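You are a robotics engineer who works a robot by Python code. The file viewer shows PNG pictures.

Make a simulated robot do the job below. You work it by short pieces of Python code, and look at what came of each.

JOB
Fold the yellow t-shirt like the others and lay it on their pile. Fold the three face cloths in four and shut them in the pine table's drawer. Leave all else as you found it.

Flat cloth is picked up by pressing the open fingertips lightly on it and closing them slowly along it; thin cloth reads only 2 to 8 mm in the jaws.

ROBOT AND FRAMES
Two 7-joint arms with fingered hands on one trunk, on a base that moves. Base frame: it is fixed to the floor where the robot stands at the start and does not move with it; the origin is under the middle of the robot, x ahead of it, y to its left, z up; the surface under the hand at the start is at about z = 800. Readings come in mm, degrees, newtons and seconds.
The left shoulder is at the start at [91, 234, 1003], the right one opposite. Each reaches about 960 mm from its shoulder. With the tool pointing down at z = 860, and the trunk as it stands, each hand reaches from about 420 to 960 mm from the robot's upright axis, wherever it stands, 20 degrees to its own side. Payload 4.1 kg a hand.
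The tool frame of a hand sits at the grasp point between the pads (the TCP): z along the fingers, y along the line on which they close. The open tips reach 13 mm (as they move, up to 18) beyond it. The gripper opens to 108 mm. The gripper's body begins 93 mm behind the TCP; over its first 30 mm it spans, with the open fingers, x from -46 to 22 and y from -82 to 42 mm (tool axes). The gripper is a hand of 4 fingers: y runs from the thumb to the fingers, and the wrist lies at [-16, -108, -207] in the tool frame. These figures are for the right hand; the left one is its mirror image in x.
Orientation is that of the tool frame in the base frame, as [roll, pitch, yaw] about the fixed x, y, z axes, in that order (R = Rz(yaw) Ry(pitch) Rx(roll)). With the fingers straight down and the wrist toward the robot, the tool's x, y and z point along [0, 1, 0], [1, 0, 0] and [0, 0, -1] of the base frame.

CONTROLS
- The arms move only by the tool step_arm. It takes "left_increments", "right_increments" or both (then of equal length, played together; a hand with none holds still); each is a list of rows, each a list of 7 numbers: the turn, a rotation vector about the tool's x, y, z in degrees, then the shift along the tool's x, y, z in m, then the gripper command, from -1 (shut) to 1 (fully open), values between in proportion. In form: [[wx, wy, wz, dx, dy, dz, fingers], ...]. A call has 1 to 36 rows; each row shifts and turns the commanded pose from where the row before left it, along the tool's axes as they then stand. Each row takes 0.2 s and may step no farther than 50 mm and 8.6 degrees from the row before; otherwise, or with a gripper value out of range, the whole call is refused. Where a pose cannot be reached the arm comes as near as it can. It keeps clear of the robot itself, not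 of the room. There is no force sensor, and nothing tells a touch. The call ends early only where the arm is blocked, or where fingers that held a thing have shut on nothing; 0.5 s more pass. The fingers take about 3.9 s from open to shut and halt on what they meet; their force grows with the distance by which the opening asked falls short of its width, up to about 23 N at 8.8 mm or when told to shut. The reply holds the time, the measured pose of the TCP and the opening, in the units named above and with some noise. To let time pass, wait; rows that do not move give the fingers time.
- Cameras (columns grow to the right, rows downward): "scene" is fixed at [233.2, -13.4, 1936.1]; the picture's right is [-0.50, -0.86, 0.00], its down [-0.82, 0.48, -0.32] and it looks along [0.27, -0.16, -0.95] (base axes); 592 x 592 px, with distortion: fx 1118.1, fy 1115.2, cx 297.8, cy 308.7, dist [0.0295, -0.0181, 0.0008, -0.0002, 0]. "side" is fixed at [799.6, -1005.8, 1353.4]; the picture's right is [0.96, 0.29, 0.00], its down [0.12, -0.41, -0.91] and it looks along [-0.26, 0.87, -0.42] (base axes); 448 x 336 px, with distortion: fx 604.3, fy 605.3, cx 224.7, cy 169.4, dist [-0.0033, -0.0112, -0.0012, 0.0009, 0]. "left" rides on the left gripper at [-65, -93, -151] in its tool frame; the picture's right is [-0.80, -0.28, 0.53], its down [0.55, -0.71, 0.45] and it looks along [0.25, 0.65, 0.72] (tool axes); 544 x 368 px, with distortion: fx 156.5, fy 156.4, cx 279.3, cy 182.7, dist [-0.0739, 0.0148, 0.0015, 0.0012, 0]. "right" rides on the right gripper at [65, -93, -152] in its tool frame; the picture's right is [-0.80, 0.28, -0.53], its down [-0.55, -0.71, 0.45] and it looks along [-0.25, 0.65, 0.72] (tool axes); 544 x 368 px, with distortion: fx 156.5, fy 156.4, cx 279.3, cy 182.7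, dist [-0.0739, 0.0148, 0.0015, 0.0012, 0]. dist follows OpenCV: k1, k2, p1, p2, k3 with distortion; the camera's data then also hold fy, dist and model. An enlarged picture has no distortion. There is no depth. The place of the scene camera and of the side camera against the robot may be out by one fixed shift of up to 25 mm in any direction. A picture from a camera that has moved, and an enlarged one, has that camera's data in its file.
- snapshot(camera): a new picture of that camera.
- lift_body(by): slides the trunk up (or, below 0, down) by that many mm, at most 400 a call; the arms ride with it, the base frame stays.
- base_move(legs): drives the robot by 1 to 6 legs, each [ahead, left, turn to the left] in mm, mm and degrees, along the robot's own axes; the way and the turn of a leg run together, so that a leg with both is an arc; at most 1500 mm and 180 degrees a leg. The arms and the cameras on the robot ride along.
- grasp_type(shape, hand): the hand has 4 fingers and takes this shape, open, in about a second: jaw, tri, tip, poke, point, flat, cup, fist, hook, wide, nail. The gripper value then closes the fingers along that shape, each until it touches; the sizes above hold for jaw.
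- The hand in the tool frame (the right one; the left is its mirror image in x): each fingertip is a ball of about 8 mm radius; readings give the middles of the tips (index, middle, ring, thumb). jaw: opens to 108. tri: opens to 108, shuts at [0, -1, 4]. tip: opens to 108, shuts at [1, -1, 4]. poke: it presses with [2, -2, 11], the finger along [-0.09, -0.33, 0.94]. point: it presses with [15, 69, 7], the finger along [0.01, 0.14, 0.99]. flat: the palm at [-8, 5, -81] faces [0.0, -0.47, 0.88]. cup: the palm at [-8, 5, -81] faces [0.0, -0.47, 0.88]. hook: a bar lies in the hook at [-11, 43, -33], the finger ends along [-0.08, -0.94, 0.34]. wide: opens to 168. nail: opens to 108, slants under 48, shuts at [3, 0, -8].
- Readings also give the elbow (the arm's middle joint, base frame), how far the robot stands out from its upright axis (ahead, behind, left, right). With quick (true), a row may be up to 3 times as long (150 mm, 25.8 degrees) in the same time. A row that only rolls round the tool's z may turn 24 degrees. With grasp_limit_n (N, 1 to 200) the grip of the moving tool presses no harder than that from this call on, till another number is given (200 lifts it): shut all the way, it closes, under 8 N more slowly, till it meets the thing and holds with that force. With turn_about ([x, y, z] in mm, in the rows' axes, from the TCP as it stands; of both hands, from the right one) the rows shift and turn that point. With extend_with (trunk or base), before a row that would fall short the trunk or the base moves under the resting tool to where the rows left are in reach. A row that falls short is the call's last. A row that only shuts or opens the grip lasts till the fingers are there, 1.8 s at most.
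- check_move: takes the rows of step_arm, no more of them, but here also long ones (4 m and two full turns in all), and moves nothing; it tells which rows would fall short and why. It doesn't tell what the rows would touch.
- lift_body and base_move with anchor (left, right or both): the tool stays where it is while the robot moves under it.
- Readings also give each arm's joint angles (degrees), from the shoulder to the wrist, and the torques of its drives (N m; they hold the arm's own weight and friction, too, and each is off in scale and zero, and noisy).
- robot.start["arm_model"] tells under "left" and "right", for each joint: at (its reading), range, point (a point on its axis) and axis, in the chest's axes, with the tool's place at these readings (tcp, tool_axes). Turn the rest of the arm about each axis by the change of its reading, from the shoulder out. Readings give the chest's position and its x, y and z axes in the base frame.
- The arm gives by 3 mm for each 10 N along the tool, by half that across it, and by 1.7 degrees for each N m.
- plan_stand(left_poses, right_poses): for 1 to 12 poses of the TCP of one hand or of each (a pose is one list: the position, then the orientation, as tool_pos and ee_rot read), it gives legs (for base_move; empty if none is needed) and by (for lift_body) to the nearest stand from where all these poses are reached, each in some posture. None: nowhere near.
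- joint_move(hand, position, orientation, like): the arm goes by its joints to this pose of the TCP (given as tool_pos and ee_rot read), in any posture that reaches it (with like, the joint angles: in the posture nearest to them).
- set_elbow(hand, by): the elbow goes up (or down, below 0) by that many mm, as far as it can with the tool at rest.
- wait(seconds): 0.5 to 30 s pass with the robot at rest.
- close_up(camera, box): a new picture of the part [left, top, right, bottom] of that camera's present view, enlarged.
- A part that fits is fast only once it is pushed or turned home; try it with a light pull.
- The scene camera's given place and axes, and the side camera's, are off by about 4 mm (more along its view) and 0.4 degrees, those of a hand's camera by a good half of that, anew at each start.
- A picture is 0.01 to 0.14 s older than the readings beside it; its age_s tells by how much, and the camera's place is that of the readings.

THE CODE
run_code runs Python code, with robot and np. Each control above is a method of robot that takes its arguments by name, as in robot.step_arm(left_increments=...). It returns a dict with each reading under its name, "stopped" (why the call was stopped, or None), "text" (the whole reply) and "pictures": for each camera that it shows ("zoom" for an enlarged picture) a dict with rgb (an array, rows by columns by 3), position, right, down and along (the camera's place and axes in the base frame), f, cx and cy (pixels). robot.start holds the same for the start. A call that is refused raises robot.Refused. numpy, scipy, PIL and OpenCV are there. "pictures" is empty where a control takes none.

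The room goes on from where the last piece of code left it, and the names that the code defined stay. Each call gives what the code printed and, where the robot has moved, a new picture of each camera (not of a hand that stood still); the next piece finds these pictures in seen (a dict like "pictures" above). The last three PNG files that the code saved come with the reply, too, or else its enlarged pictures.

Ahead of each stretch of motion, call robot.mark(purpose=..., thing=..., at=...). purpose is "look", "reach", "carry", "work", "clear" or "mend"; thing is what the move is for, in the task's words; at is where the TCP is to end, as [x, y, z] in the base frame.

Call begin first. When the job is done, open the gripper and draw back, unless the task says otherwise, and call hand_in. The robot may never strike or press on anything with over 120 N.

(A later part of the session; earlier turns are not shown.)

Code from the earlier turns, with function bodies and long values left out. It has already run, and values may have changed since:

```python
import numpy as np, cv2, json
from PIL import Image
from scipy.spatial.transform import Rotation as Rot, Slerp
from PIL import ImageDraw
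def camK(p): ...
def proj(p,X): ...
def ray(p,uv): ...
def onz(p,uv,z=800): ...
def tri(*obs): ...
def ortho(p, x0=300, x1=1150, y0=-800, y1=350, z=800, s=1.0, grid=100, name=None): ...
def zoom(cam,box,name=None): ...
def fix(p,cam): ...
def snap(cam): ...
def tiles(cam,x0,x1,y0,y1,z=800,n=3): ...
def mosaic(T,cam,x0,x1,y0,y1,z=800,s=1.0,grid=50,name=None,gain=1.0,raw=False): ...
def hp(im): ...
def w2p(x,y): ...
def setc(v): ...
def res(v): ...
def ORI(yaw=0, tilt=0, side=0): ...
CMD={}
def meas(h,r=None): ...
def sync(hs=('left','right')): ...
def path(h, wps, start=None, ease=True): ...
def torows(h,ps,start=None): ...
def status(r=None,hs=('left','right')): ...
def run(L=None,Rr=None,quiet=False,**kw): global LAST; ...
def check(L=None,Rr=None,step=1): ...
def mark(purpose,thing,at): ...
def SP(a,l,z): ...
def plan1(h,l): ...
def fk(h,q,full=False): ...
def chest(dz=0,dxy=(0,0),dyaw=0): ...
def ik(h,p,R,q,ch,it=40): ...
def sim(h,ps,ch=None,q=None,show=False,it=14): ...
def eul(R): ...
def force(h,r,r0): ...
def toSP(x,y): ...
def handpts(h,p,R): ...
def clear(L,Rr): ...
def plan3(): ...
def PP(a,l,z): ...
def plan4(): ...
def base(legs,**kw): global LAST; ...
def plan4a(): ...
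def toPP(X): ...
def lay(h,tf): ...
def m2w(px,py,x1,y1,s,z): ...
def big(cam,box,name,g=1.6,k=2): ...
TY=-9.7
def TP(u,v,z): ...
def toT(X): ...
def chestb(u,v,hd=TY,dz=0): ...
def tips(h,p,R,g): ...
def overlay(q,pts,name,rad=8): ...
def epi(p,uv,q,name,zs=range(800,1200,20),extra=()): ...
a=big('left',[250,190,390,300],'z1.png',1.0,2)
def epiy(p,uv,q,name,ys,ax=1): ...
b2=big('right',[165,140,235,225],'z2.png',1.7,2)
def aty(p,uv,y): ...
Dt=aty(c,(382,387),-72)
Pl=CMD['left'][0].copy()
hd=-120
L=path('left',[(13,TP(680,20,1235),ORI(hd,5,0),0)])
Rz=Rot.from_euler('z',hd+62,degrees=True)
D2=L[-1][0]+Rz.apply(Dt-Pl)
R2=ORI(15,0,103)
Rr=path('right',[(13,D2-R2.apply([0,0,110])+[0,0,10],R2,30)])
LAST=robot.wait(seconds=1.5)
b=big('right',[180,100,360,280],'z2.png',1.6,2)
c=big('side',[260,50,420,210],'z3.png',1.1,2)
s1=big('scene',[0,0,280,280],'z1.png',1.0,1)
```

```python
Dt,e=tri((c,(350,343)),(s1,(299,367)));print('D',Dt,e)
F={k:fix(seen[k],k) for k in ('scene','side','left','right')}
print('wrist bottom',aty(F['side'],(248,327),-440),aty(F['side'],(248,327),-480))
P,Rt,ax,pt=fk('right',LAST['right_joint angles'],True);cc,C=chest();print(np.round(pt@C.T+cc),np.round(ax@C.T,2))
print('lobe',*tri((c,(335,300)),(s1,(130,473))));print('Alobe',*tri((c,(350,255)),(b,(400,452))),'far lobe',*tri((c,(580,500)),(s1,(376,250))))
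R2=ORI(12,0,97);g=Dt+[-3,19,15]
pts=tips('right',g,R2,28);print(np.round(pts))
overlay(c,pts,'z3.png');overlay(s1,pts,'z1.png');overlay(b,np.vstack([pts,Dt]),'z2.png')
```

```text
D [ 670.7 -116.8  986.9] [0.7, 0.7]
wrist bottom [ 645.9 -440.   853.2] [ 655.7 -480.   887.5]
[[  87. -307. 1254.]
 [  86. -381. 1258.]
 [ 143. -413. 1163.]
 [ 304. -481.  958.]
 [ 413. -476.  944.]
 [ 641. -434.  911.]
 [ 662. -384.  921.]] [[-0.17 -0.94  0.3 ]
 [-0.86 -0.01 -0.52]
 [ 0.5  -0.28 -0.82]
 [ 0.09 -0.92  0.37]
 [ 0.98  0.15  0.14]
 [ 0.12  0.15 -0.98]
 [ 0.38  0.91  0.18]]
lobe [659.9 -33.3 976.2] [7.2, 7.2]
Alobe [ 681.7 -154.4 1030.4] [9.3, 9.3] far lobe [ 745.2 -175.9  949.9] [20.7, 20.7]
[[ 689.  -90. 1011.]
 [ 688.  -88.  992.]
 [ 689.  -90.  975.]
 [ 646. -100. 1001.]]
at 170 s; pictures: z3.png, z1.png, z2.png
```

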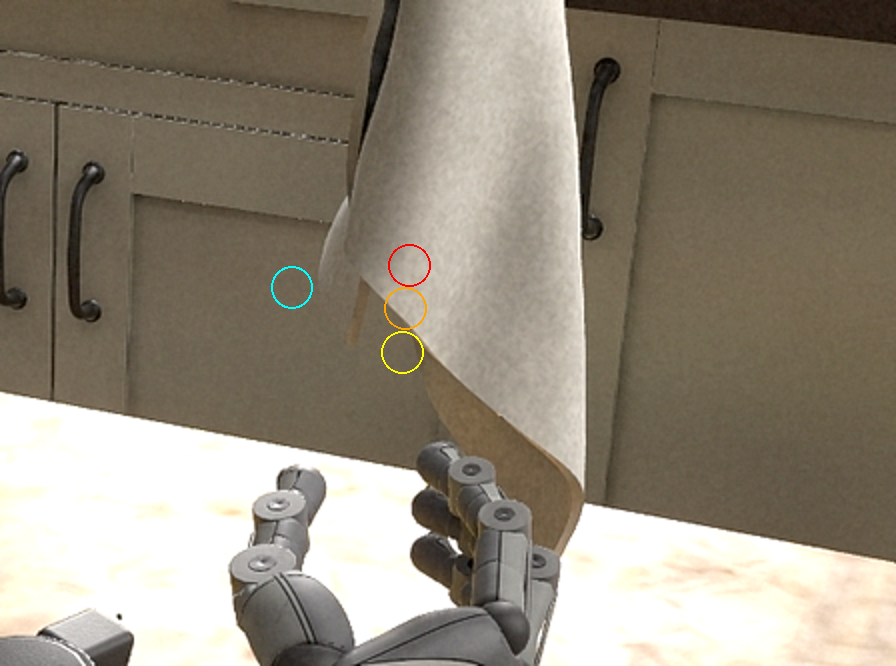

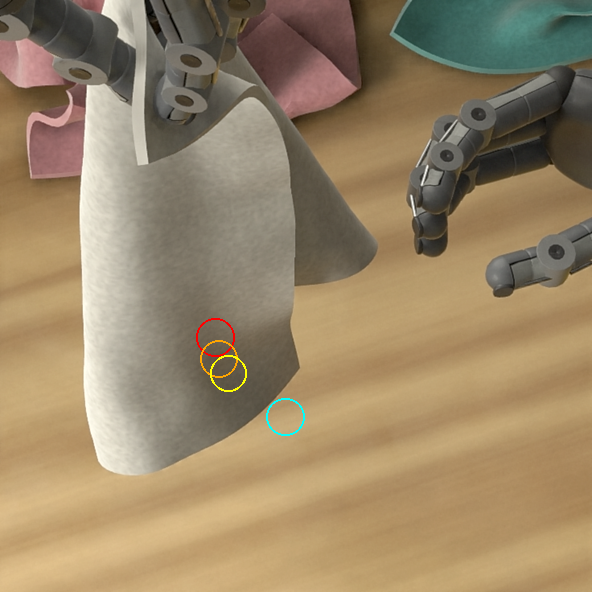

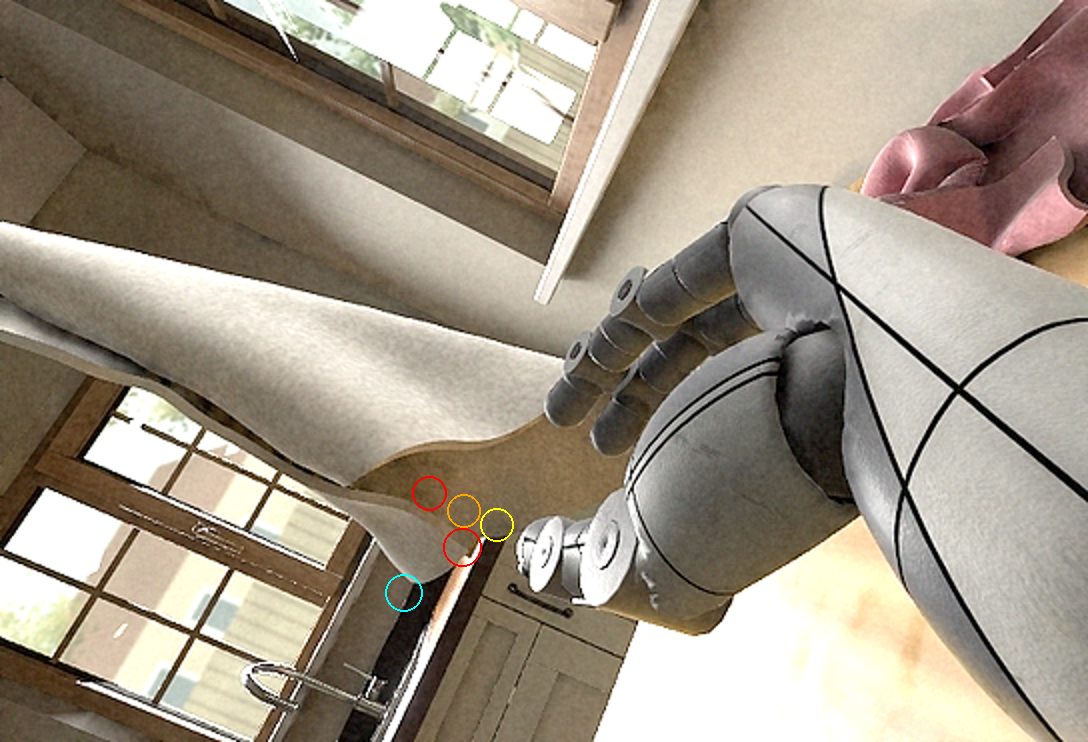

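```python
def wristlow(h,ps,q=None,ch=None):
    ch=ch or chest();q=LAST[h+'_joint angles'] if q is None else q;lo=[]
    for p,R,g in ps:
        q,*_=ik(h,p,R,q,ch,10);P,Rt,ax,pt=fk(h,q,True);w=ch[1]@pt[5]+ch[0];a6=ch[1]@ax[5]
        lo.append(min((w+s*a6)[2]-45*np.sqrt(1-a6[2]**2) for s in(-95,95)))
    return round(min(lo))
D3=Dt+[0,0,50];R2=ORI(-3,0,114);g=D3+[-4,17,19]
L=path('left',[(5,CMD['left'][0]+[0,0,50],None,0)])
Rr=path('right',[(7,g-R2.apply([0,0,95]),R2,28),(7,g,None,28)])
print(sim('left',L),sim('right',Rr),wristlow('right',Rr))
mark('mend','white face cloth',g)
r=run(L,Rr)
b=big('right',[200,130,340,270],'z2.png',1.6,2);c=big('side',[270,20,420,170],'z3.png',1.1,2);s1=big('scene',[0,0,280,280],'z1.png',1.0,1)
```

```text
(np.float64(0.0), array([100.,  59., -76.,  81., 143., -87., -63.]), array([101.,  61., -67.,  85., 146., -80., -58.]), np.float64(2.0)) (np.float64(0.0), array([ 17.,   6., -29.,  71.,  95., -57.,  11.]), array([ 32.,  13., -13., 100., 119., -17.,  35.]), np.float64(5.0)) 804
left pos [ 673.3  -94.7 1284.5] err [-0.3  0.2 -0.5] roterr [-0.   0.1  0. ] gap 2.0 q [103.5, 60.5, -73.2, 81.6, 147.0, -84.6, -60.5] elb [495.0, 232.0, 1426.0]
right pos [ 666.5  -99.4 1055.3] err [-0.2  0.4 -0.6] roterr [-0.  -0.1  0.2] gap 27.4 q [26.5, 13.1, -35.6, 99.6, 110.6, -9.1, 25.3] elb [262.0, -468.0, 928.0]
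t 173.3 stopped None
at 174 s; pictures: scene, right, left, side, z2.png, z3.png, z1.png
```

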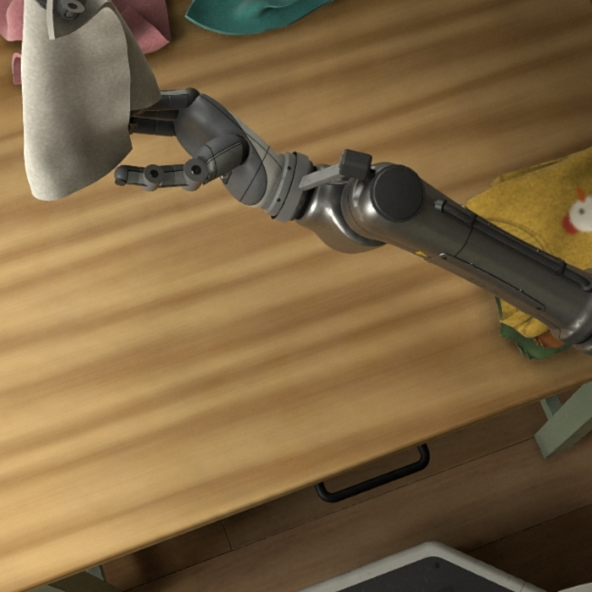

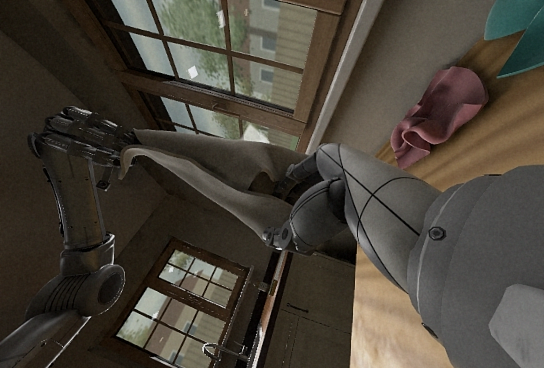

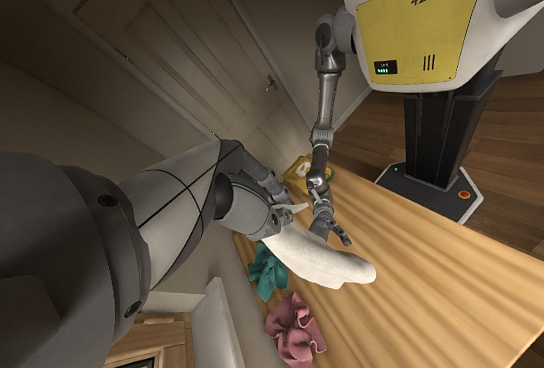

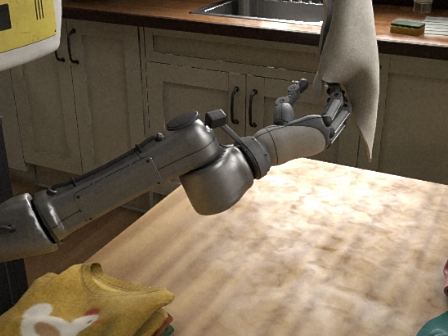

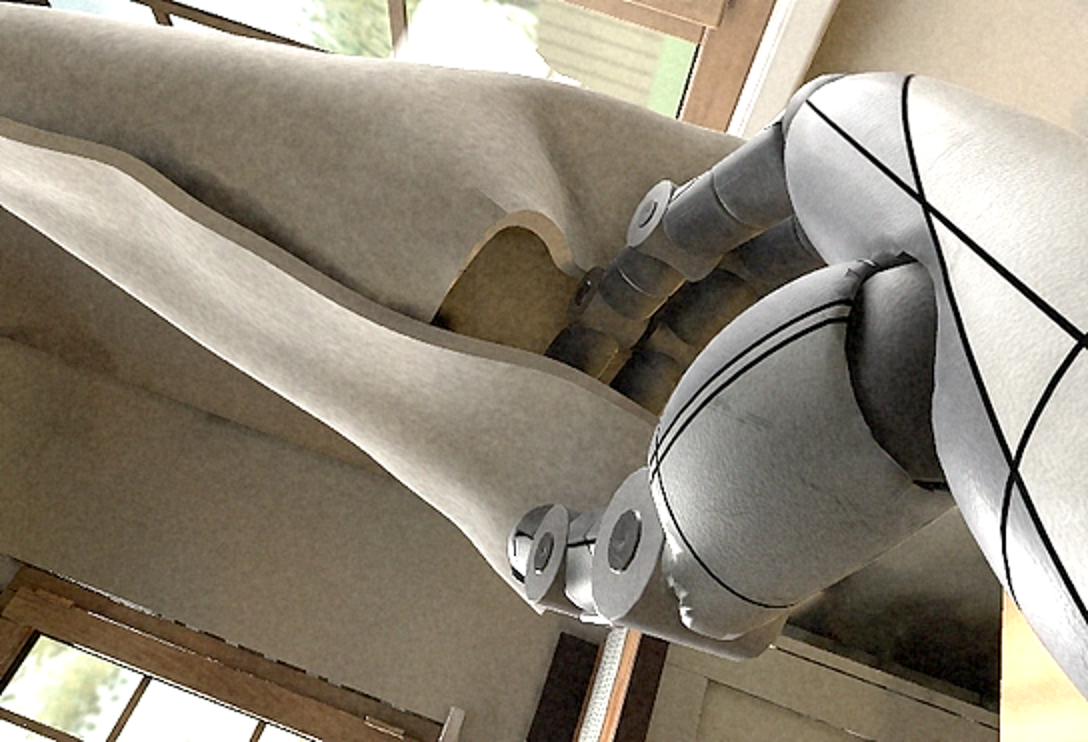

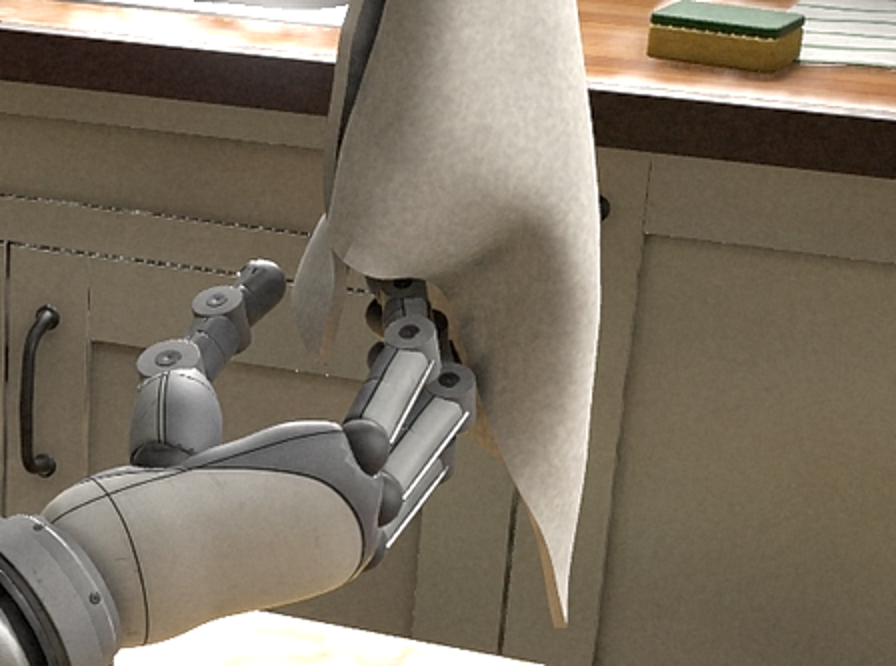

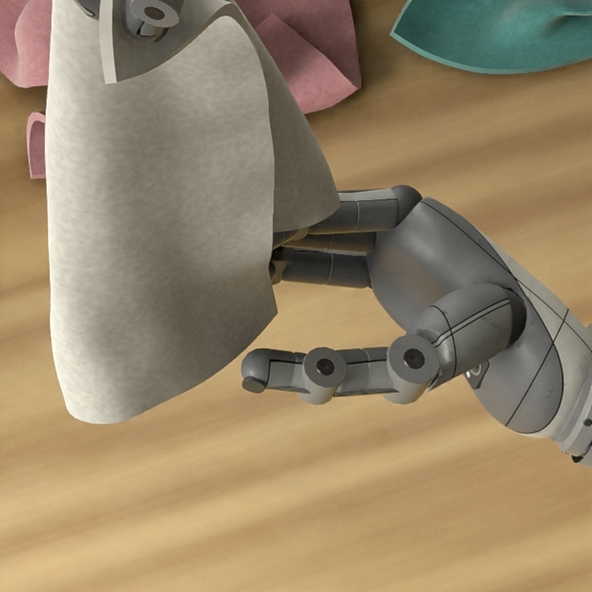

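```python
Rr=path('right',[(2,g+[0,5,1],None,22),(6,None,None,0),(1,None,None,0)],ease=False)
r=run(None,Rr);print(r['right_fingertips'],r['left_finger_gap'])
b=big('right',[200,130,340,270],'z2.png',1.6,1);s1=big('scene',[0,0,280,280],'z1.png',1.0,1)
print(np.linalg.norm(CMD['left'][0]-CMD['right'][0]))
```

```text
right pos [ 666.8  -94.1 1056.4] err [ 0.1  0.7 -0.5] roterr [-0.  -0.2  0.1] gap 5.8 q [27.0, 13.0, -36.4, 99.4, 110.4, -8.2, 25.6] elb [265.0, -467.0, 930.0]
t 177.7 stopped None
[[8.8, 11.3, 3.5], [-9.8, 8.7, 3.0], [-28.2, 6.9, -0.3], [1.6, -2.0, 0.3]] 2.0
228.20580664719327
at 178 s; pictures: scene, right, side, z2.png, z1.png
```

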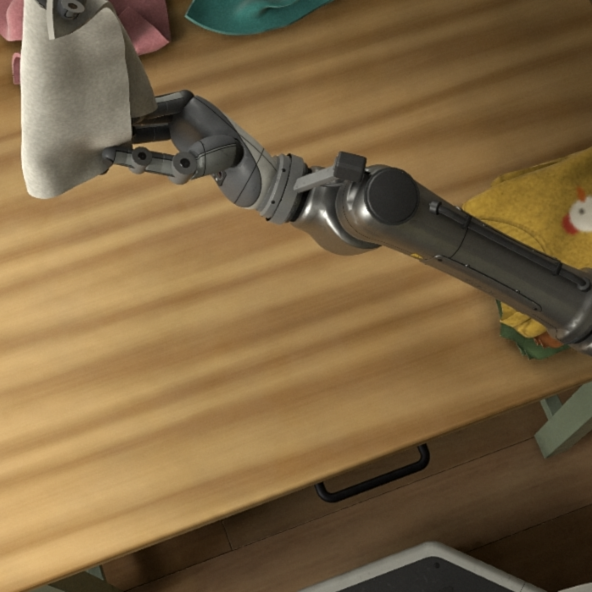

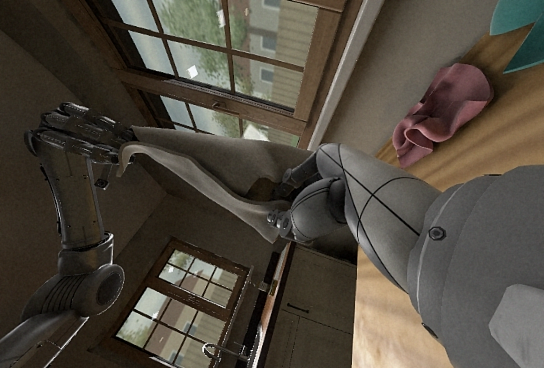

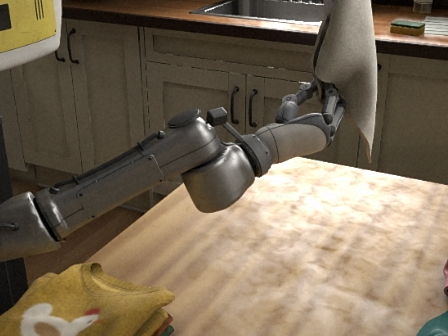

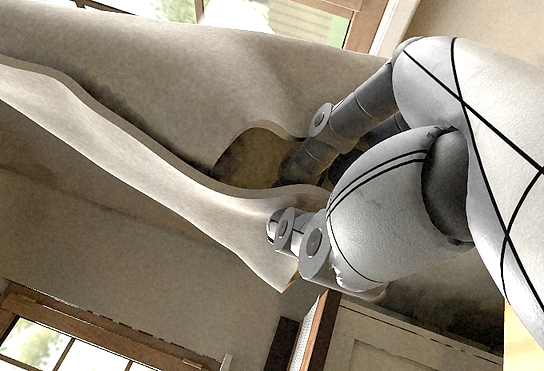

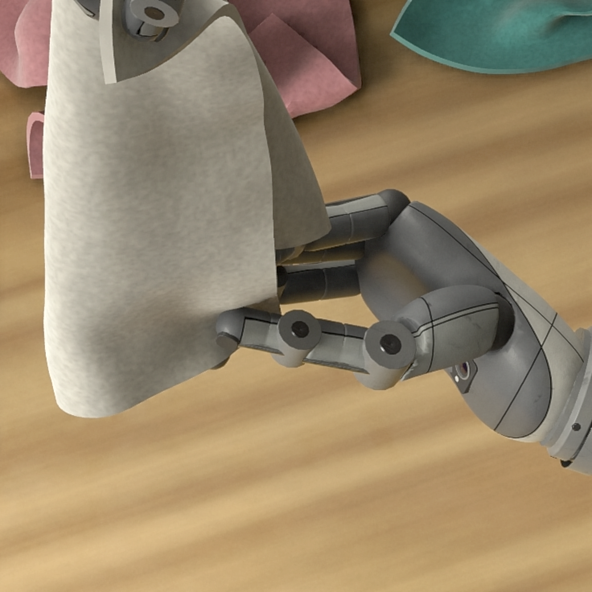

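```python
n=20
Rr0=path('right',[(n,TP(760,-226,1100),ORI(TY+12,5,25),0)])
L0=path('left',[(n,TP(760,-14,1100),ORI(TY-22,5,-15),0)])
d0=CMD['left'][0]-CMD['right'][0];d1=L0[-1][0]-Rr0[-1][0]
fr=[np.linalg.norm(x[0]-CMD['right'][0])/np.linalg.norm(Rr0[-1][0]-CMD['right'][0]) for x in Rr0]
L=[];Rr=[]
for f,l,rr in zip(fr,L0,Rr0):
    d=d0*(1-f)+d1*f;d=d/np.linalg.norm(d)*(228-16*f-70*f*(1-f));pr=rr[0]+[0,0,100*f*(1-f)]
    L.append((pr+d,l[1],0));Rr.append((pr,rr[1],0))
sl,sr=sim('left',L,show=4),sim('right',Rr,show=4);print(clear(L,Rr),sl,sr,wristlow('right',Rr))
r=check(L,Rr)
```

```text
0 [ 674.  -95. 1285.] [102.  60. -71.  81. 146. -85. -59.] 0.0 0.0 elb [ 501.  231. 1419.] wr [ 750.    7. 1482.]
4 [ 686.  -99. 1290.] [ 99.  61. -67.  83. 140. -79. -46.] 0.0 0.0 elb [ 500.  245. 1406.] wr [ 746.   20. 1482.]
8 [ 710.  -90. 1267.] [ 96.  67. -68.  92. 131. -65. -25.] 0.0 0.0 elb [ 485.  280. 1393.] wr [ 731.   49. 1454.]
12 [ 732.  -95. 1187.] [ 93.  70. -80. 105. 111. -43.   8.] 0.0 0.0 elb [ 475.  301. 1379.] wr [ 705.   46. 1371.]
16 [ 744. -130. 1118.] [ 92.  66. -91. 111.  75. -34.  54.] 0.0 0.0 elb [ 494.  281. 1361.] wr [ 683.   -0. 1303.]
19 [ 747. -142. 1100.] [ 89.  63. -90. 111.  66. -36.  65.] 0.0 0.0 elb [ 503.  273. 1343.] wr [ 677.  -17. 1286.]
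0 [ 667.  -97. 1058.] [ 28.  14. -37.  99. 110.  -7.  27.] 0.0 0.0 elb [ 271. -473.  934.] wr [ 549. -274.  961.]
4 [ 674. -135. 1077.] [ 50.  37. -62. 107. 124.  14.  31.] 0.0 0.0 elb [ 349. -597. 1079.] wr [ 557. -330. 1022.]
8 [ 686. -204. 1100.] [ 81.  54. -90. 111. 142.  16.  27.] 0.0 0.0 elb [ 377. -639. 1285.] wr [ 569. -405. 1127.]
12 [ 699. -279. 1108.] [ 112.   54. -121.  110.  147.   13.   27.] 0.0 0.0 elb [ 368. -591. 1444.] wr [ 581. -448. 1219.]
16 [ 708. -335. 1103.] [ 127.   45. -141.  108.  146.   11.   28.] 0.0 0.0 elb [ 367. -518. 1515.] wr [ 590. -458. 1263.]
19 [ 711. -351. 1100.] [ 129.   41. -145.  108.  147.   11.   28.] 4.1 0.4 elb [ 368. -494. 1526.] wr [ 592. -455. 1271.]
(162, 11, (np.int64(0), np.int64(0))) (np.float64(0.0), array([ 89.,  60., -91.,  81.,  66., -85., -59.]), array([102.,  70., -66., 111., 146., -33.,  65.]), np.float64(13.0)) (np.float64(6.1), array([  28.,   14., -145.,   99.,  110.,   -7.,   26.]), array([129.,  56., -37., 111., 147.,  17.,  34.]), np.float64(8.0)) 856
step 1 every row is in reach
left fingertips at the last pose, as now bent (base frame): [[749.0, -155.0, 1099.0], [759.0, -139.0, 1094.0], [761.0, -120.0, 1095.0], [742.0, -142.0, 1099.0]]
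right fingertips at the last pose, as now bent (base frame): [[720.0, -339.0, 1100.0], [721.0, -357.0, 1093.0], [717.0, -375.0, 1088.0], [709.0, -348.0, 1099.0]]
at 179 s; pictures: scene, right, side
```

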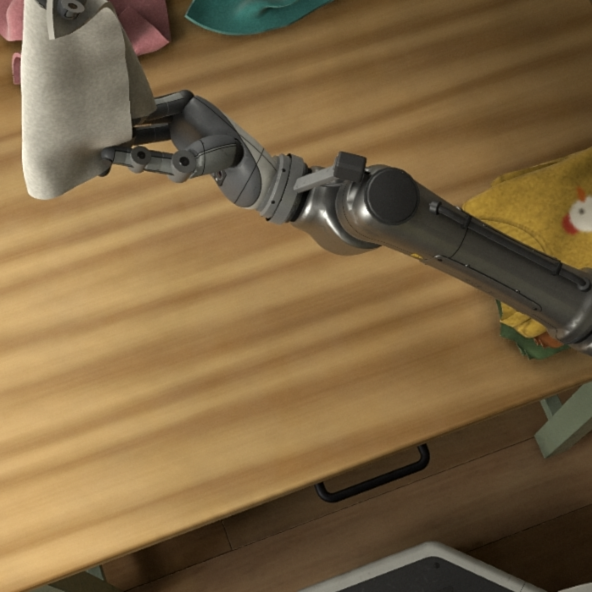

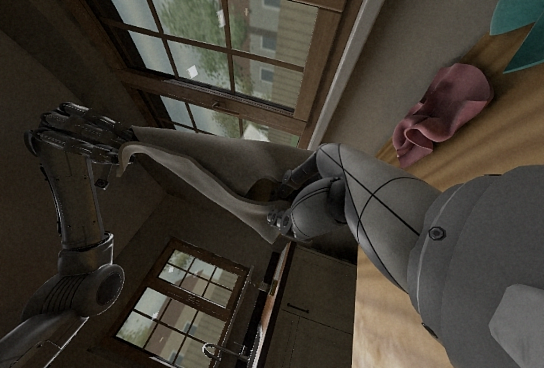

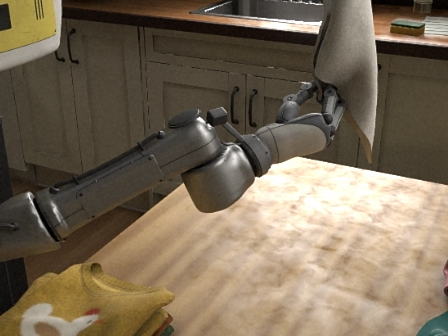

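```python
Rr0=path('right',[(6,None,ORI(16,-3,98),0),(7,None,ORI(16,0,58),0),(7,None,ORI(TY+15,5,25),0)])
Rr=[(a_[0],b_[1],0) for a_,b_ in zip(Rr,Rr0)]
sr=sim('right',Rr,show=3);print(clear(L,Rr),sr,wristlow('right',Rr))
if sr[0]<3 and sr[2][5]<-5:
    mark('carry','white face cloth',Rr[-1][0])
    r=run(L,Rr)
    c=big('side',[230,20,448,300],'z3.png',1.0,2)
```

```text
0 [ 667.  -97. 1058.] [ 28.  14. -37.  99. 110.  -9.  27.] 0.0 0.0 elb [ 271. -472.  934.] wr [ 552. -276.  961.]
3 [ 671. -121. 1071.] [ 36.  23. -38.  98. 111. -19.  35.] 0.0 0.0 elb [ 308. -526.  981.] wr [ 590. -331. 1004.]
6 [ 679. -167. 1089.] [ 43.  30. -36.  96. 112. -34.  38.] 0.0 0.0 elb [ 335. -567. 1032.] wr [ 630. -395. 1068.]
9 [ 689. -223. 1103.] [ 49.  40. -38.  98. 105. -40.  42.] 0.0 0.0 elb [ 344. -614. 1093.] wr [ 641. -449. 1142.]
12 [ 699. -279. 1108.] [ 55.  46. -41.  99.  99. -47.  41.] 0.0 0.0 elb [ 345. -643. 1144.] wr [ 645. -485. 1204.]
15 [ 706. -324. 1105.] [ 59.  53. -48. 106.  80. -49.  52.] 0.0 0.0 elb [ 334. -667. 1185.] wr [ 620. -487. 1249.]
18 [ 711. -349. 1100.] [ 61.  55. -52. 110.  64. -54.  61.] 0.0 0.0 elb [ 333. -672. 1201.] wr [ 599. -466. 1269.]
19 [ 711. -351. 1100.] [ 62.  55. -53. 111.  63. -55.  61.] 0.0 0.0 elb [ 333. -672. 1201.] wr [ 597. -464. 1271.]
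(162, 11, (np.int64(0), np.int64(0))) (np.float64(0.0), array([ 28.,  14., -53.,  95.,  63., -55.,  27.]), array([ 62.,  55., -35., 111., 115.,  -9.,  61.]), np.float64(7.0)) 857
left pos [ 746.  -141.7 1099.8] err [-0.8  0.2 -0.2] roterr [ 0.3  0.  -0.2] gap 0.0 q [131.7, 40.3, -148.0, 108.4, 138.8, 8.0, 24.5] elb [462.0, 91.0, 1538.0]
right pos [ 710.6 -350.5 1099.6] err [-0.5  0.3 -0.4] roterr [ 0.2  0.  -0.1] gap 0.2 q [64.2, 57.3, -56.9, 111.9, 62.4, -51.9, 64.3] elb [330.0, -678.0, 1219.0]
t 184.6 stopped None
at 185 s; pictures: scene, right, left, side, z3.png
```

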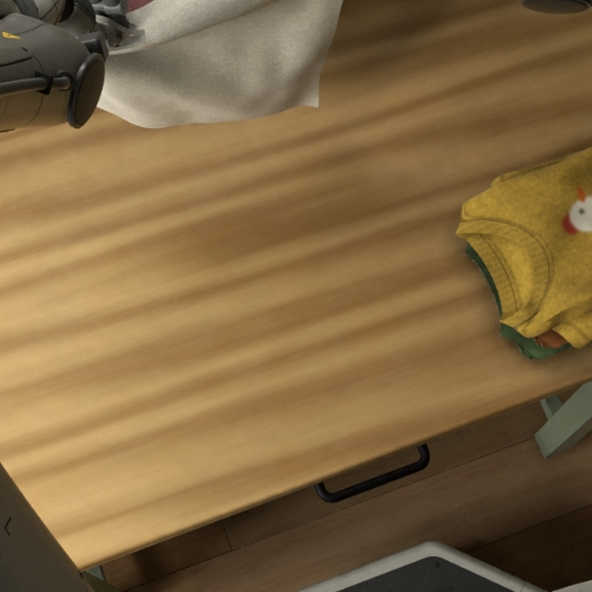

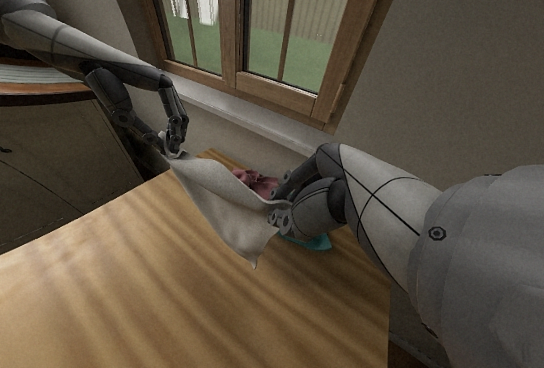

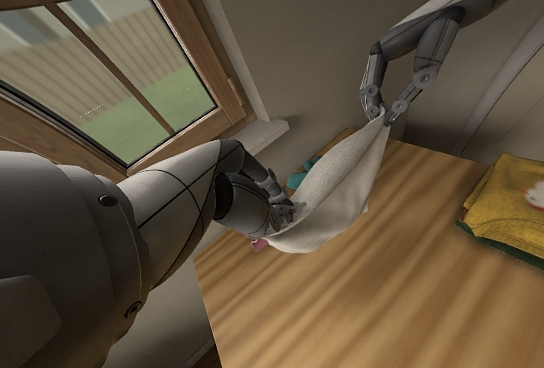

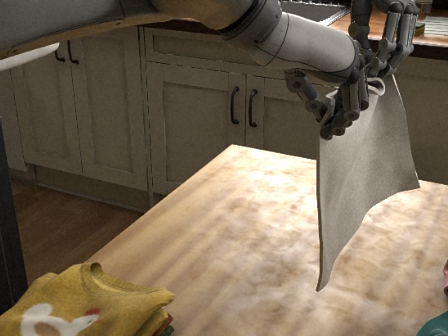

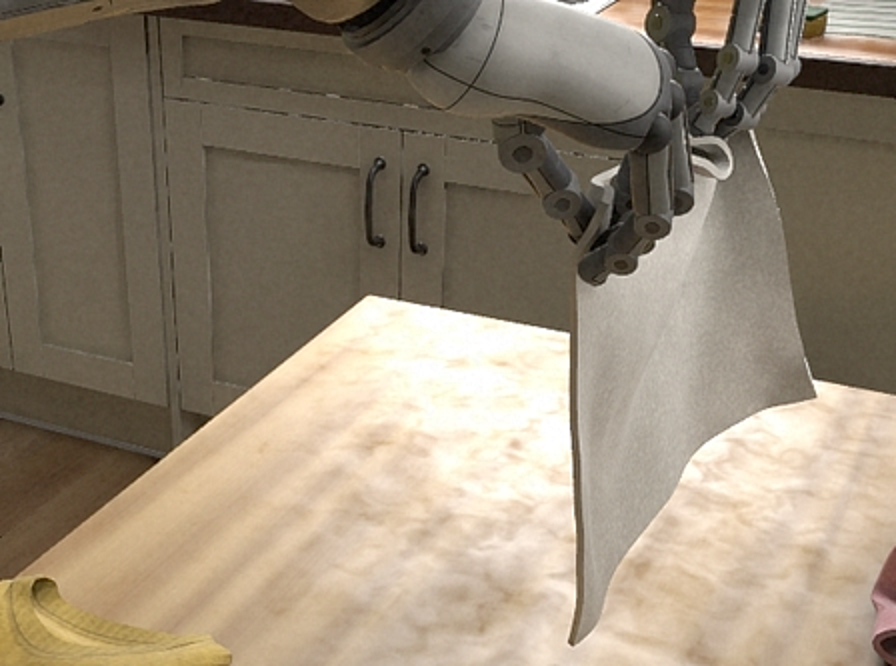

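```python
F={k:fix(seen[k],k) for k in ('scene','side','left','right')}
X,e=tri((F['scene'],(319,106)),(F['side'],(318,291)),(F['right'],(254,268)));print(toT(X),e)
def laydown(h,v,O1):
    return path(h,[(3,TP(765,v,1058),None,0),(9,TP(585,v,885),O1,0)])
L=laydown('left',-13,ORI(TY-20,18,-8));Rr=laydown('right',-227,ORI(TY+15,18,18))
print(clear(L,Rr),sim('left',L,show=3),sim('right',Rr))
r=check(L,Rr)
```

```text
[ 760.9 -208.   845.5] [2.1, 0.8, 1.5]
0 [ 748. -142. 1093.] [ 130.   40. -145.  107.  142.    7.   21.] 15.4 1.5 elb [ 471.   91. 1528.] wr [ 676.  -26. 1281.]
3 [ 746. -141. 1040.] [ 124.   38. -145.  106.  151.   12.   11.] 12.2 1.2 elb [ 494.   78. 1498.] wr [ 673.  -23. 1227.]
6 [ 678. -129.  966.] [ 120.   33. -145.  118.  162.   36.   -5.] 38.0 5.4 elb [ 510.   51. 1470.] wr [ 585.  -26. 1148.]
9 [ 597. -115.  901.] [ 110.   28. -145.  130.  162.   65.  -15.] 41.9 9.0 elb [ 539.   32. 1399.] wr [ 485.   -6. 1065.]
11 [ 574. -111.  885.] [ 105.   28. -144.  132.  162.   71.  -20.] 31.2 8.4 elb [ 549.   43. 1368.] wr [ 459.    5. 1043.]
(173, 0, (np.int64(0), np.int64(0))) (np.float64(92.0), array([ 105.,   27., -145.,  105.,  142.,    7.,  -20.]), array([ 130.,   40., -144.,  132.,  162.,   71.,   21.]), np.float64(11.0)) (np.float64(0.0), array([ 21.,  51., -60., 109.,  -4., -51.,  63.]), array([ 64.,  57., -57., 127.,  62., -47.,  77.]), np.float64(10.0))
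step 1 left hand would fall short: row 8, 10 (row 8: joint 3, 5 at its end (1 is at the shoulder); short by 20.0 mm and 2.0 degrees; another posture of the arm reaches the last pose; with extend_with the robot looks for a place from which the rows are in reach)
left fingertips at the last pose, as now bent (base frame): [[579.0, -124.0, 884.0], [587.0, -109.0, 882.0], [589.0, -88.0, 883.0], [572.0, -112.0, 883.0]]
right fingertips at the last pose, as now bent (base frame): [[547.0, -309.0, 887.0], [549.0, -329.0, 881.0], [546.0, -348.0, 877.0], [536.0, -320.0, 884.0]]
at 186 s; pictures: scene, side
```

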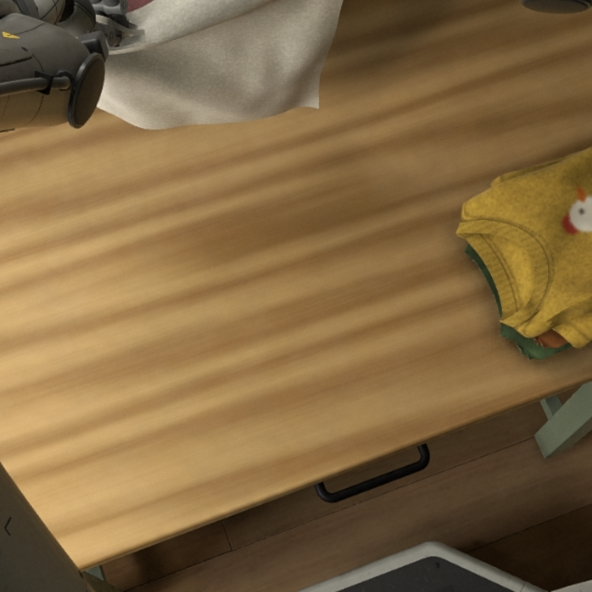

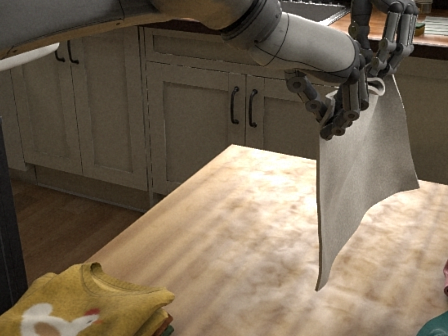

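```python
mark('carry','white face cloth',TP(585,-13,885))
LAST=robot.set_elbow(hand='left',by=-300);status();print(LAST['text'][:200])
L=laydown('left',-13,ORI(TY-20,18,-8));Rr=laydown('right',-227,ORI(TY+15,18,18))
print(sim('left',L))
r=check(L,Rr)
```

```text
left pos [ 746.  -141.2 1099.9] err [-0.8  0.7 -0.1] roterr [ 0.3  0.  -0.2] gap 0.0 q [131.7, 40.4, -148.0, 108.4, 138.8, 8.0, 24.5] elb [462.0, 91.0, 1538.0]
right pos [ 710.6 -350.5 1099.8] err [-0.5  0.3 -0.2] roterr [ 0.2  0.  -0.1] gap 0.2 q [64.2, 57.3, -56.9, 111.9, 62.4, -51.9, 64.3] elb [330.0, -679.0, 1219.0]
t 186.7 stopped None
time: 186.7
left_tool_pos: [746.0, -141.2, 1099.9]
left_ee_rot: [175.0, 14.7, 56.8]
left_finger_gap: 0.0
left_shape: jaw
left_fingertips: [[-8.3, 9.9, 5.1], [9.1, 9.9, 4.7], [26.2, 0.9, -1.9], [-1.8, 
(np.float64(91.9), array([ 105.,   27., -145.,  105.,  142.,    7.,  -20.]), array([ 130.,   40., -144.,  132.,  162.,   71.,   21.]), np.float64(11.0))
step 1 left hand would fall short: row 8, 10 (row 8: joint 3, 5 at its end (1 is at the shoulder); short by 20.0 mm and 2.0 degrees; another posture of the arm reaches the last pose; with extend_with the robot looks for a place from which the rows are in reach)
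left fingertips at the last pose, as now bent (base frame): [[579.0, -124.0, 884.0], [587.0, -109.0, 882.0], [589.0, -88.0, 883.0], [572.0, -112.0, 883.0]]
right fingertips at the last pose, as now bent (base frame): [[547.0, -309.0, 887.0], [549.0, -329.0, 881.0], [546.0, -348.0, 877.0], [536.0, -320.0, 884.0]]
at 187 s; pictures: scene, side
```

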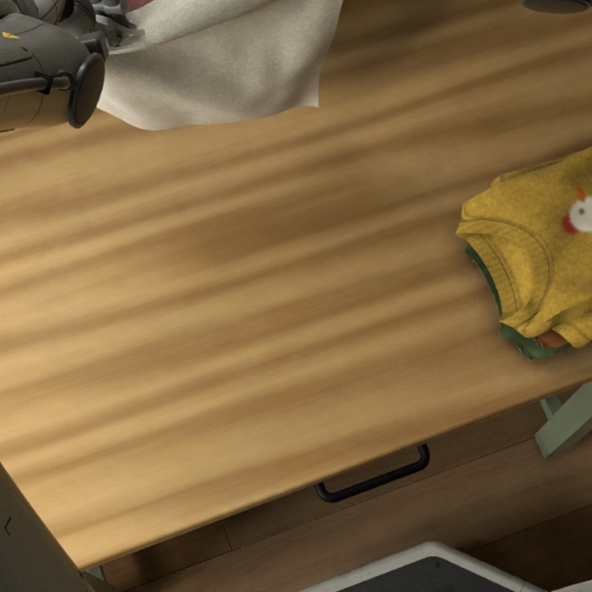

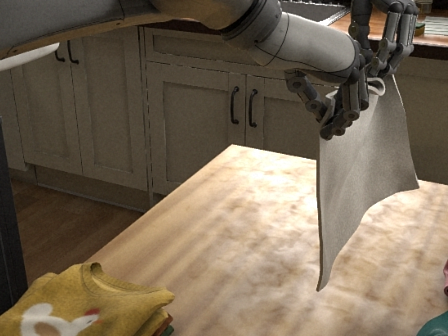

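```python
print(LAST['text'][-700:])
q0=np.array(LAST['left_joint angles']);ch=chest()
p0,R0_,_=CMD['left'];pr=CMD['right'][0]
def dev(q0,q1):
    P=[ch[1]@fk('left',q0+(q1-q0)*t)[0]+ch[0] for t in np.linspace(0,1,21)]
    A=[np.degrees((Rot.from_matrix(ch[1]@fk('left',q0+(q1-q0)*t)[1])*R0_.inv()).magnitude()) for t in np.linspace(0,1,21)]
    return np.round(max(np.linalg.norm(x-p0) for x in P)),np.round(max(np.linalg.norm(x-pr) for x in P)),np.round(max(A)),np.round(P[10]-p0)
# follow the self-motion
q=q0.copy();Qs=[];prev=None
for i in range(60):
    P,Rt,ax,pt=fk('left',q,True);J=np.vstack([np.cross(ax,P-pt).T/300,ax.T]);nv=np.linalg.svd(J)[2][-1]
    if (prev is None and nv[2]<0) or (prev is not None and nv@prev<0): nv=-nv
    prev=nv;q=q+nv*4
    for k in range(5):
        P,Rt,ax,pt=fk('left',q,True);e=np.r_[(ch[1].T@(p0-ch[0])-P)/300,Rot.from_matrix(ch[1].T@R0_.as_matrix()@Rt.T).as_rotvec()]
        q=q+np.degrees(np.linalg.pinv(np.vstack([np.cross(ax,P-pt).T/300,ax.T]))@e)
    Qs.append(q.copy())
    if i%5==4: print(i,np.round(q),np.round(ch[1]@pt[3]+ch[0]),dev(q0,q))
```

```text
left hand out of reach, approached as far as the arm can: row 1
right_tool_pos: [710.6, -350.5, 1099.8]
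right_ee_rot: [174.5, -25.1, 97.5]
right_finger_gap: 0.2
right_shape: jaw
right_fingertips: [[11.4, 9.6, 5.5], [-10.6, 7.9, 4.3], [-27.0, 2.7, -0.3], [2.3, -1.5, 0.8]]
right_joint angles: [64.2, 57.3, -56.9, 111.9, 62.4, -51.9, 64.3]
right_joint torques: [21.23, 8.79, 10.53, 1.4, -1.38, 0.96, -0.03]
right_elbow: [330.0, -679.0, 1219.0]
trunk travel left (down, up): [-760.0, 180.0]
robot x, y, heading: [44.0, -136.7, -9.8]
stands out: [750.0, 290.0, 360.0, 560.0]
chest position: [50.1, -134.9, 1254.2]
chest axes: [[0.9847, -0.1741, -0.0047], [0.1741, 0.9847, 0.0006], [0.0045, -0.0014, 1.0]]
4 [ 130.   42. -144.  105.  152.    4.   11.] [ 470.   99. 1530.] (np.float64(5.0), np.float64(214.0), np.float64(0.0), array([-1.,  2.,  1.]))
9 [ 129.   42. -142.  103.  165.    1.   -3.] [ 471.  102. 1528.] (np.float64(5.0), np.float64(216.0), np.float64(1.0), array([1., 4., 1.]))
14 [ 129.   42. -142.  100.  179.   -2.  -17.] [ 472.  100. 1527.] (np.float64(10.0), np.float64(222.0), np.float64(2.0), array([ 5.,  9., -0.]))
19 [ 129.   41. -143.   97.  193.   -4.  -31.] [ 472.   96. 1527.] (np.float64(18.0), np.float64(230.0), np.float64(3.0), array([ 7., 17., -2.]))
24 [ 130.   40. -146.   94.  208.   -8.  -44.] [ 471.   88. 1529.] (np.float64(29.0), np.float64(240.0), np.float64(4.0), array([ 9., 27., -7.]))
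29 [ 131.   38. -150.   91.  222.  -11.  -56.] [ 470.   74. 1531.] (np.float64(42.0), np.float64(253.0), np.float64(6.0), array([  7.,  40., -13.]))
34 [ 132.   34. -156.   89.  236.  -17.  -67.] [ 466.   53. 1534.] (np.float64(59.0), np.float64(268.0), np.float64(9.0), array([  1.,  55., -22.]))
39 [ 133.   29. -164.   88.  249.  -24.  -75.] [ 461.   20. 1535.] (np.float64(82.0), np.float64(286.0), np.float64(13.0), array([-10.,  74., -33.]))
44 [ 134.   21. -173.   87.  261.  -33.  -79.] [ 453.  -24. 1530.] (np.float64(109.0), np.float64(308.0), np.float64(19.0), array([-28.,  95., -47.]))
49 [ 134.   13. -184.   87.  271.  -43.  -80.] [ 443.  -73. 1515.] (np.float64(141.0), np.float64(333.0), np.float64(26.0), array([-49., 118., -60.]))
54 [ 133.    3. -195.   87.  280.  -53.  -79.] [ 434. -121. 1487.] (np.float64(176.0), np.float64(362.0), np.float64(33.0), array([-72., 143., -74.]))
59 [ 130.   -5. -207.   88.  288.  -64.  -76.] [ 426. -162. 1449.] (np.float64(214.0), np.float64(396.0), np.float64(41.0), array([-95., 171., -86.]))
at 187 s; pictures: none, as the robot has not moved
```

```python
q,*_=ik('left',p0,R0_,[89,63,-90,111,66,-36,65],ch,40);qg=q.copy()
for sg in (1,-1):
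  q=qg.copy();prev=None
  for i in range(40):
    P,Rt,ax,pt=fk('left',q,True);J=np.vstack([np.cross(ax,P-pt).T/300,ax.T]);nv=np.linalg.svd(J)[2][-1]
    if (prev is None and sg*nv[2]>0) or (prev is not None and nv@prev<0): nv=-nv
    prev=nv;q=q+nv*4
    for k in range(5):
        P,Rt,ax,pt=fk('left',q,True);e=np.r_[(ch[1].T@(p0-ch[0])-P)/300,Rot.from_matrix(ch[1].T@R0_.as_matrix()@Rt.T).as_rotvec()]
        q=q+np.degrees(np.linalg.pinv(np.vstack([np.cross(ax,P-pt).T/300,ax.T]))@e)
    if i%5==4: print(sg,i,np.round(q),np.round(ch[1]@pt[3]+ch[0]),dev(q0,q))
print(np.round(qg),dev(q0,qg))
```

```text
1 4 [  97.   63. -103.  111.   65.  -29.   71.] [ 499.  261. 1381.] (np.float64(72.0), np.float64(213.0), np.float64(14.0), array([-52., -36., -35.]))
1 9 [ 106.   62. -116.  111.   61.  -20.   79.] [ 495.  242. 1419.] (np.float64(47.0), np.float64(213.0), np.float64(10.0), array([-35., -20., -24.]))
1 14 [ 112.   59. -127.  110.   53.  -13.   90.] [ 492.  223. 1446.] (np.float64(28.0), np.float64(213.0), np.float64(8.0), array([-22., -11., -14.]))
1 19 [ 116.   57. -133.  108.   42.   -8.  103.] [ 490.  209. 1460.] (np.float64(14.0), np.float64(213.0), np.float64(6.0), array([-11.,  -7.,  -6.]))
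1 24 [ 117.   56. -137.  106.   29.   -4.  117.] [ 489.  202. 1467.] (np.float64(9.0), np.float64(213.0), np.float64(5.0), array([-3., -8.,  2.]))
1 29 [ 118.   55. -139.  103.   15.   -1.  130.] [ 489.  199. 1468.] (np.float64(17.0), np.float64(213.0), np.float64(5.0), array([  4., -13.,  10.]))
1 34 [ 117.   55. -139.  100.    1.    2.  144.] [ 490.  198. 1467.] (np.float64(30.0), np.float64(213.0), np.float64(5.0), array([  9., -21.,  19.]))
1 39 [ 117.   56. -138.   98.  -13.    4.  158.] [ 492.  200. 1463.] (np.float64(45.0), np.float64(213.0), np.float64(6.0), array([ 10., -32.,  30.]))
-1 4 [ 78.  62. -75. 111.  66. -46.  60.] [ 505.  280. 1292.] (np.float64(131.0), np.float64(213.0), np.float64(21.0), array([-92., -77., -54.]))
-1 9 [ 68.  58. -61. 111.  64. -55.  55.] [ 506.  277. 1242.] (np.float64(166.0), np.float64(213.0), np.float64(26.0), array([-115., -102.,  -61.]))
-1 14 [ 60.  52. -48. 110.  62. -64.  50.] [ 505.  264. 1188.] (np.float64(203.0), np.float64(213.0), np.float64(31.0), array([-141., -130.,  -66.]))
-1 19 [ 54.  44. -36. 110.  58. -74.  44.] [ 502.  236. 1134.] (np.float64(243.0), np.float64(213.0), np.float64(36.0), array([-170., -160.,  -67.]))
-1 24 [ 50.  35. -25. 109.  52. -84.  38.] [ 496.  194. 1085.] (np.float64(283.0), np.float64(213.0), np.float64(43.0), array([-198., -192.,  -63.]))
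-1 29 [ 47.  25. -15. 108.  45. -94.  30.] [ 487.  141. 1048.] (np.float64(324.0), np.float64(213.0), np.float64(50.0), array([-225., -227.,  -53.]))
-1 34 [  47.   14.   -6.  107.   37. -102.   21.] [ 477.   81. 1027.] (np.float64(364.0), np.float64(224.0), np.float64(58.0), array([-249., -263.,  -34.]))
-1 39 [  48.    4.    3.  105.   28. -107.   12.] [ 465.   20. 1021.] (np.float64(406.0), np.float64(250.0), np.float64(66.0), array([-268., -302.,   -4.]))
[ 88.  64. -89. 112.  66. -37.  65.] (np.float64(100.0), np.float64(213.0), np.float64(17.0), array([-71., -55., -45.]))
at 187 s; pictures: none, as the robot has not moved
```

```python
mark('mend','white face cloth',p0)
try:
    LAST=robot.joint_move(hand='left',position=[float(v) for v in p0],orientation=eul(R0_),like=[111,59.5,-125,110,55,-14,88])
    status()
    LAST=robot.set_elbow(hand='left',by=-170);status()
except robot.Refused as ex: print(ex)
L=laydown('left',-13,ORI(TY-20,18,-8));Rr=laydown('right',-227,ORI(TY+15,18,18))
print(sim('left',L))
r=check(L,Rr)
```

```text
it found no way there; nothing moved
(np.float64(91.9), array([ 105.,   27., -145.,  105.,  142.,    7.,  -20.]), array([ 130.,   40., -144.,  132.,  162.,   71.,   21.]), np.float64(11.0))
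step 1 left hand would fall short: row 8, 10 (row 8: joint 3, 5 at its end (1 is at the shoulder); short by 20.0 mm and 2.0 degrees; another posture of the arm reaches the last pose; with extend_with the robot looks for a place from which the rows are in reach)
left fingertips at the last pose, as now bent (base frame): [[579.0, -124.0, 884.0], [587.0, -109.0, 882.0], [589.0, -88.0, 883.0], [572.0, -112.0, 883.0]]
right fingertips at the last pose, as now bent (base frame): [[547.0, -309.0, 887.0], [549.0, -329.0, 881.0], [546.0, -348.0, 877.0], [536.0, -320.0, 884.0]]
at 187 s; pictures: scene, side
```

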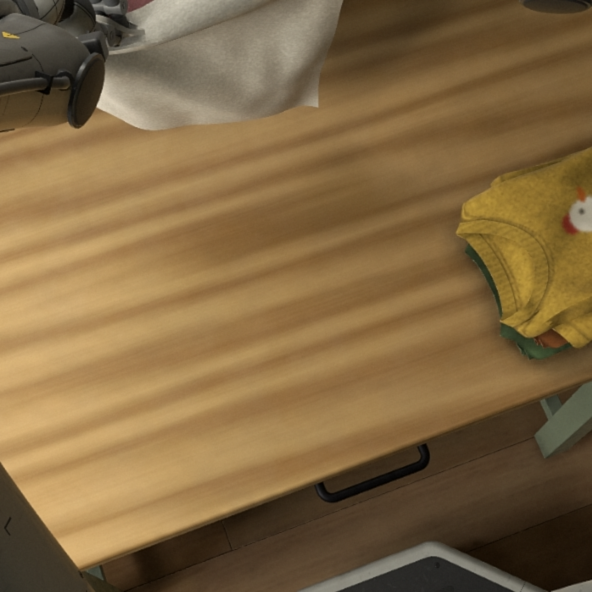

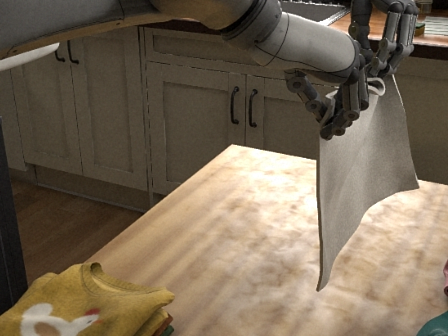

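```python
import itertools,io,contextlib
def chk(L=None,Rr=None):
    ps={h:list(x) for h,x in (('left',L),('right',Rr)) if x}
    n=max(len(x) for x in ps.values())
    for h in ps: ps[h]+= [ps[h][-1]]*(n-len(ps[h]))
    step=int(np.ceil(n/35));idx=sorted(set(list(range(step-1,n,step))+[n-1]))
    r=robot.check_move(**{h+'_increments':torows(h,[ps[h][i] for i in idx]) for h in ps})
    return ' | '.join(l[:140] for l in r['text'].split('\n') if 'fingertips' not in l)
for yw,tl,sd in [(-22,-15,-15),(-22,-15,0),(-5,-10,-15),(-5,5,-25),(0,0,0),(-40,-10,-15),(-22,0,-30),(10,0,-15)]:
    O=ORI(TY+yw,tl,sd)
    L=path('left',[(5,TP(765,-13,1058),O,0),(9,TP(585,-13,885),O,0)])
    s_=sim('left',L)
    print(yw,tl,sd,s_[0],s_[1],s_[2],chk(L))
```

```text
-22 -15 -15 84.4 [ 113.   24. -145.   93.  109.  -30.    7.] [ 130.   46. -123.  119.  162.   19.   50.] left hand would fall short: row 12 (row 12: joint 3, 5 at its end (1 is at the shoulder); short by 22.0 mm and 2.0 degrees; another posture 
-22 -15 0 223.2 [ 124.    3. -145.   95.  114.  -23.   13.] [ 131.   40. -140.  123.  162.   26.   48.] every row is in reach
-5 -10 -15 220.9 [ 122.   13. -145.  100.  143.   -5.   23.] [ 131.   40. -145.  127.  162.   38.   43.] left hand would fall short: row 4, 8, 10, 13 (row 4: joint 3, 5 at its end (1 is at the shoulder); short by 12.0 mm and 6.0 degrees; another
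-5 5 -25 92.7 [ 108.   29. -145.  107.  144.    8.    6.] [ 131.   40. -145.  130.  162.   59.   21.] left hand would fall short: row 9 (row 9: joint 3, 5 at its end (1 is at the shoulder); short by 20.0 mm and 2.0 degrees; another posture of
0 0 0 396.3 [ 132.  -21. -145.  105.  149.    7.   14.] [ 143.   37. -145.  134.  162.   51.   54.] left hand would fall short: row 2, 3, 4, 5, 8, 11 (row 2: joint 3, 5 at its end (1 is at the shoulder); short by 6.0 mm and 6.0 degrees; ano
-40 -10 -15 0.0 [  81.   42. -144.   90.   46.  -38.   11.] [ 129.   59. -107.  122.  135.    3.   70.] every row is in reach
-22 0 -30 3.1 [ 104.   42. -145.  101.  121.  -11.    2.] [ 129.   57. -118.  124.  147.   32.   32.] every row is in reach
10 0 -15 399.2 [ 127.   -8. -145.  106.  149.    7.   17.] [ 140.   38. -145.  136.  162.   61.   49.] left hand would fall short: row 2, 3, 4, 5, 6, 7, 8, 9, 10, 11, 12, 13, 14 (row 2: joint 3, 5 at its end (1 is at the shoulder); short by 5.
at 187 s; pictures: scene, side
```

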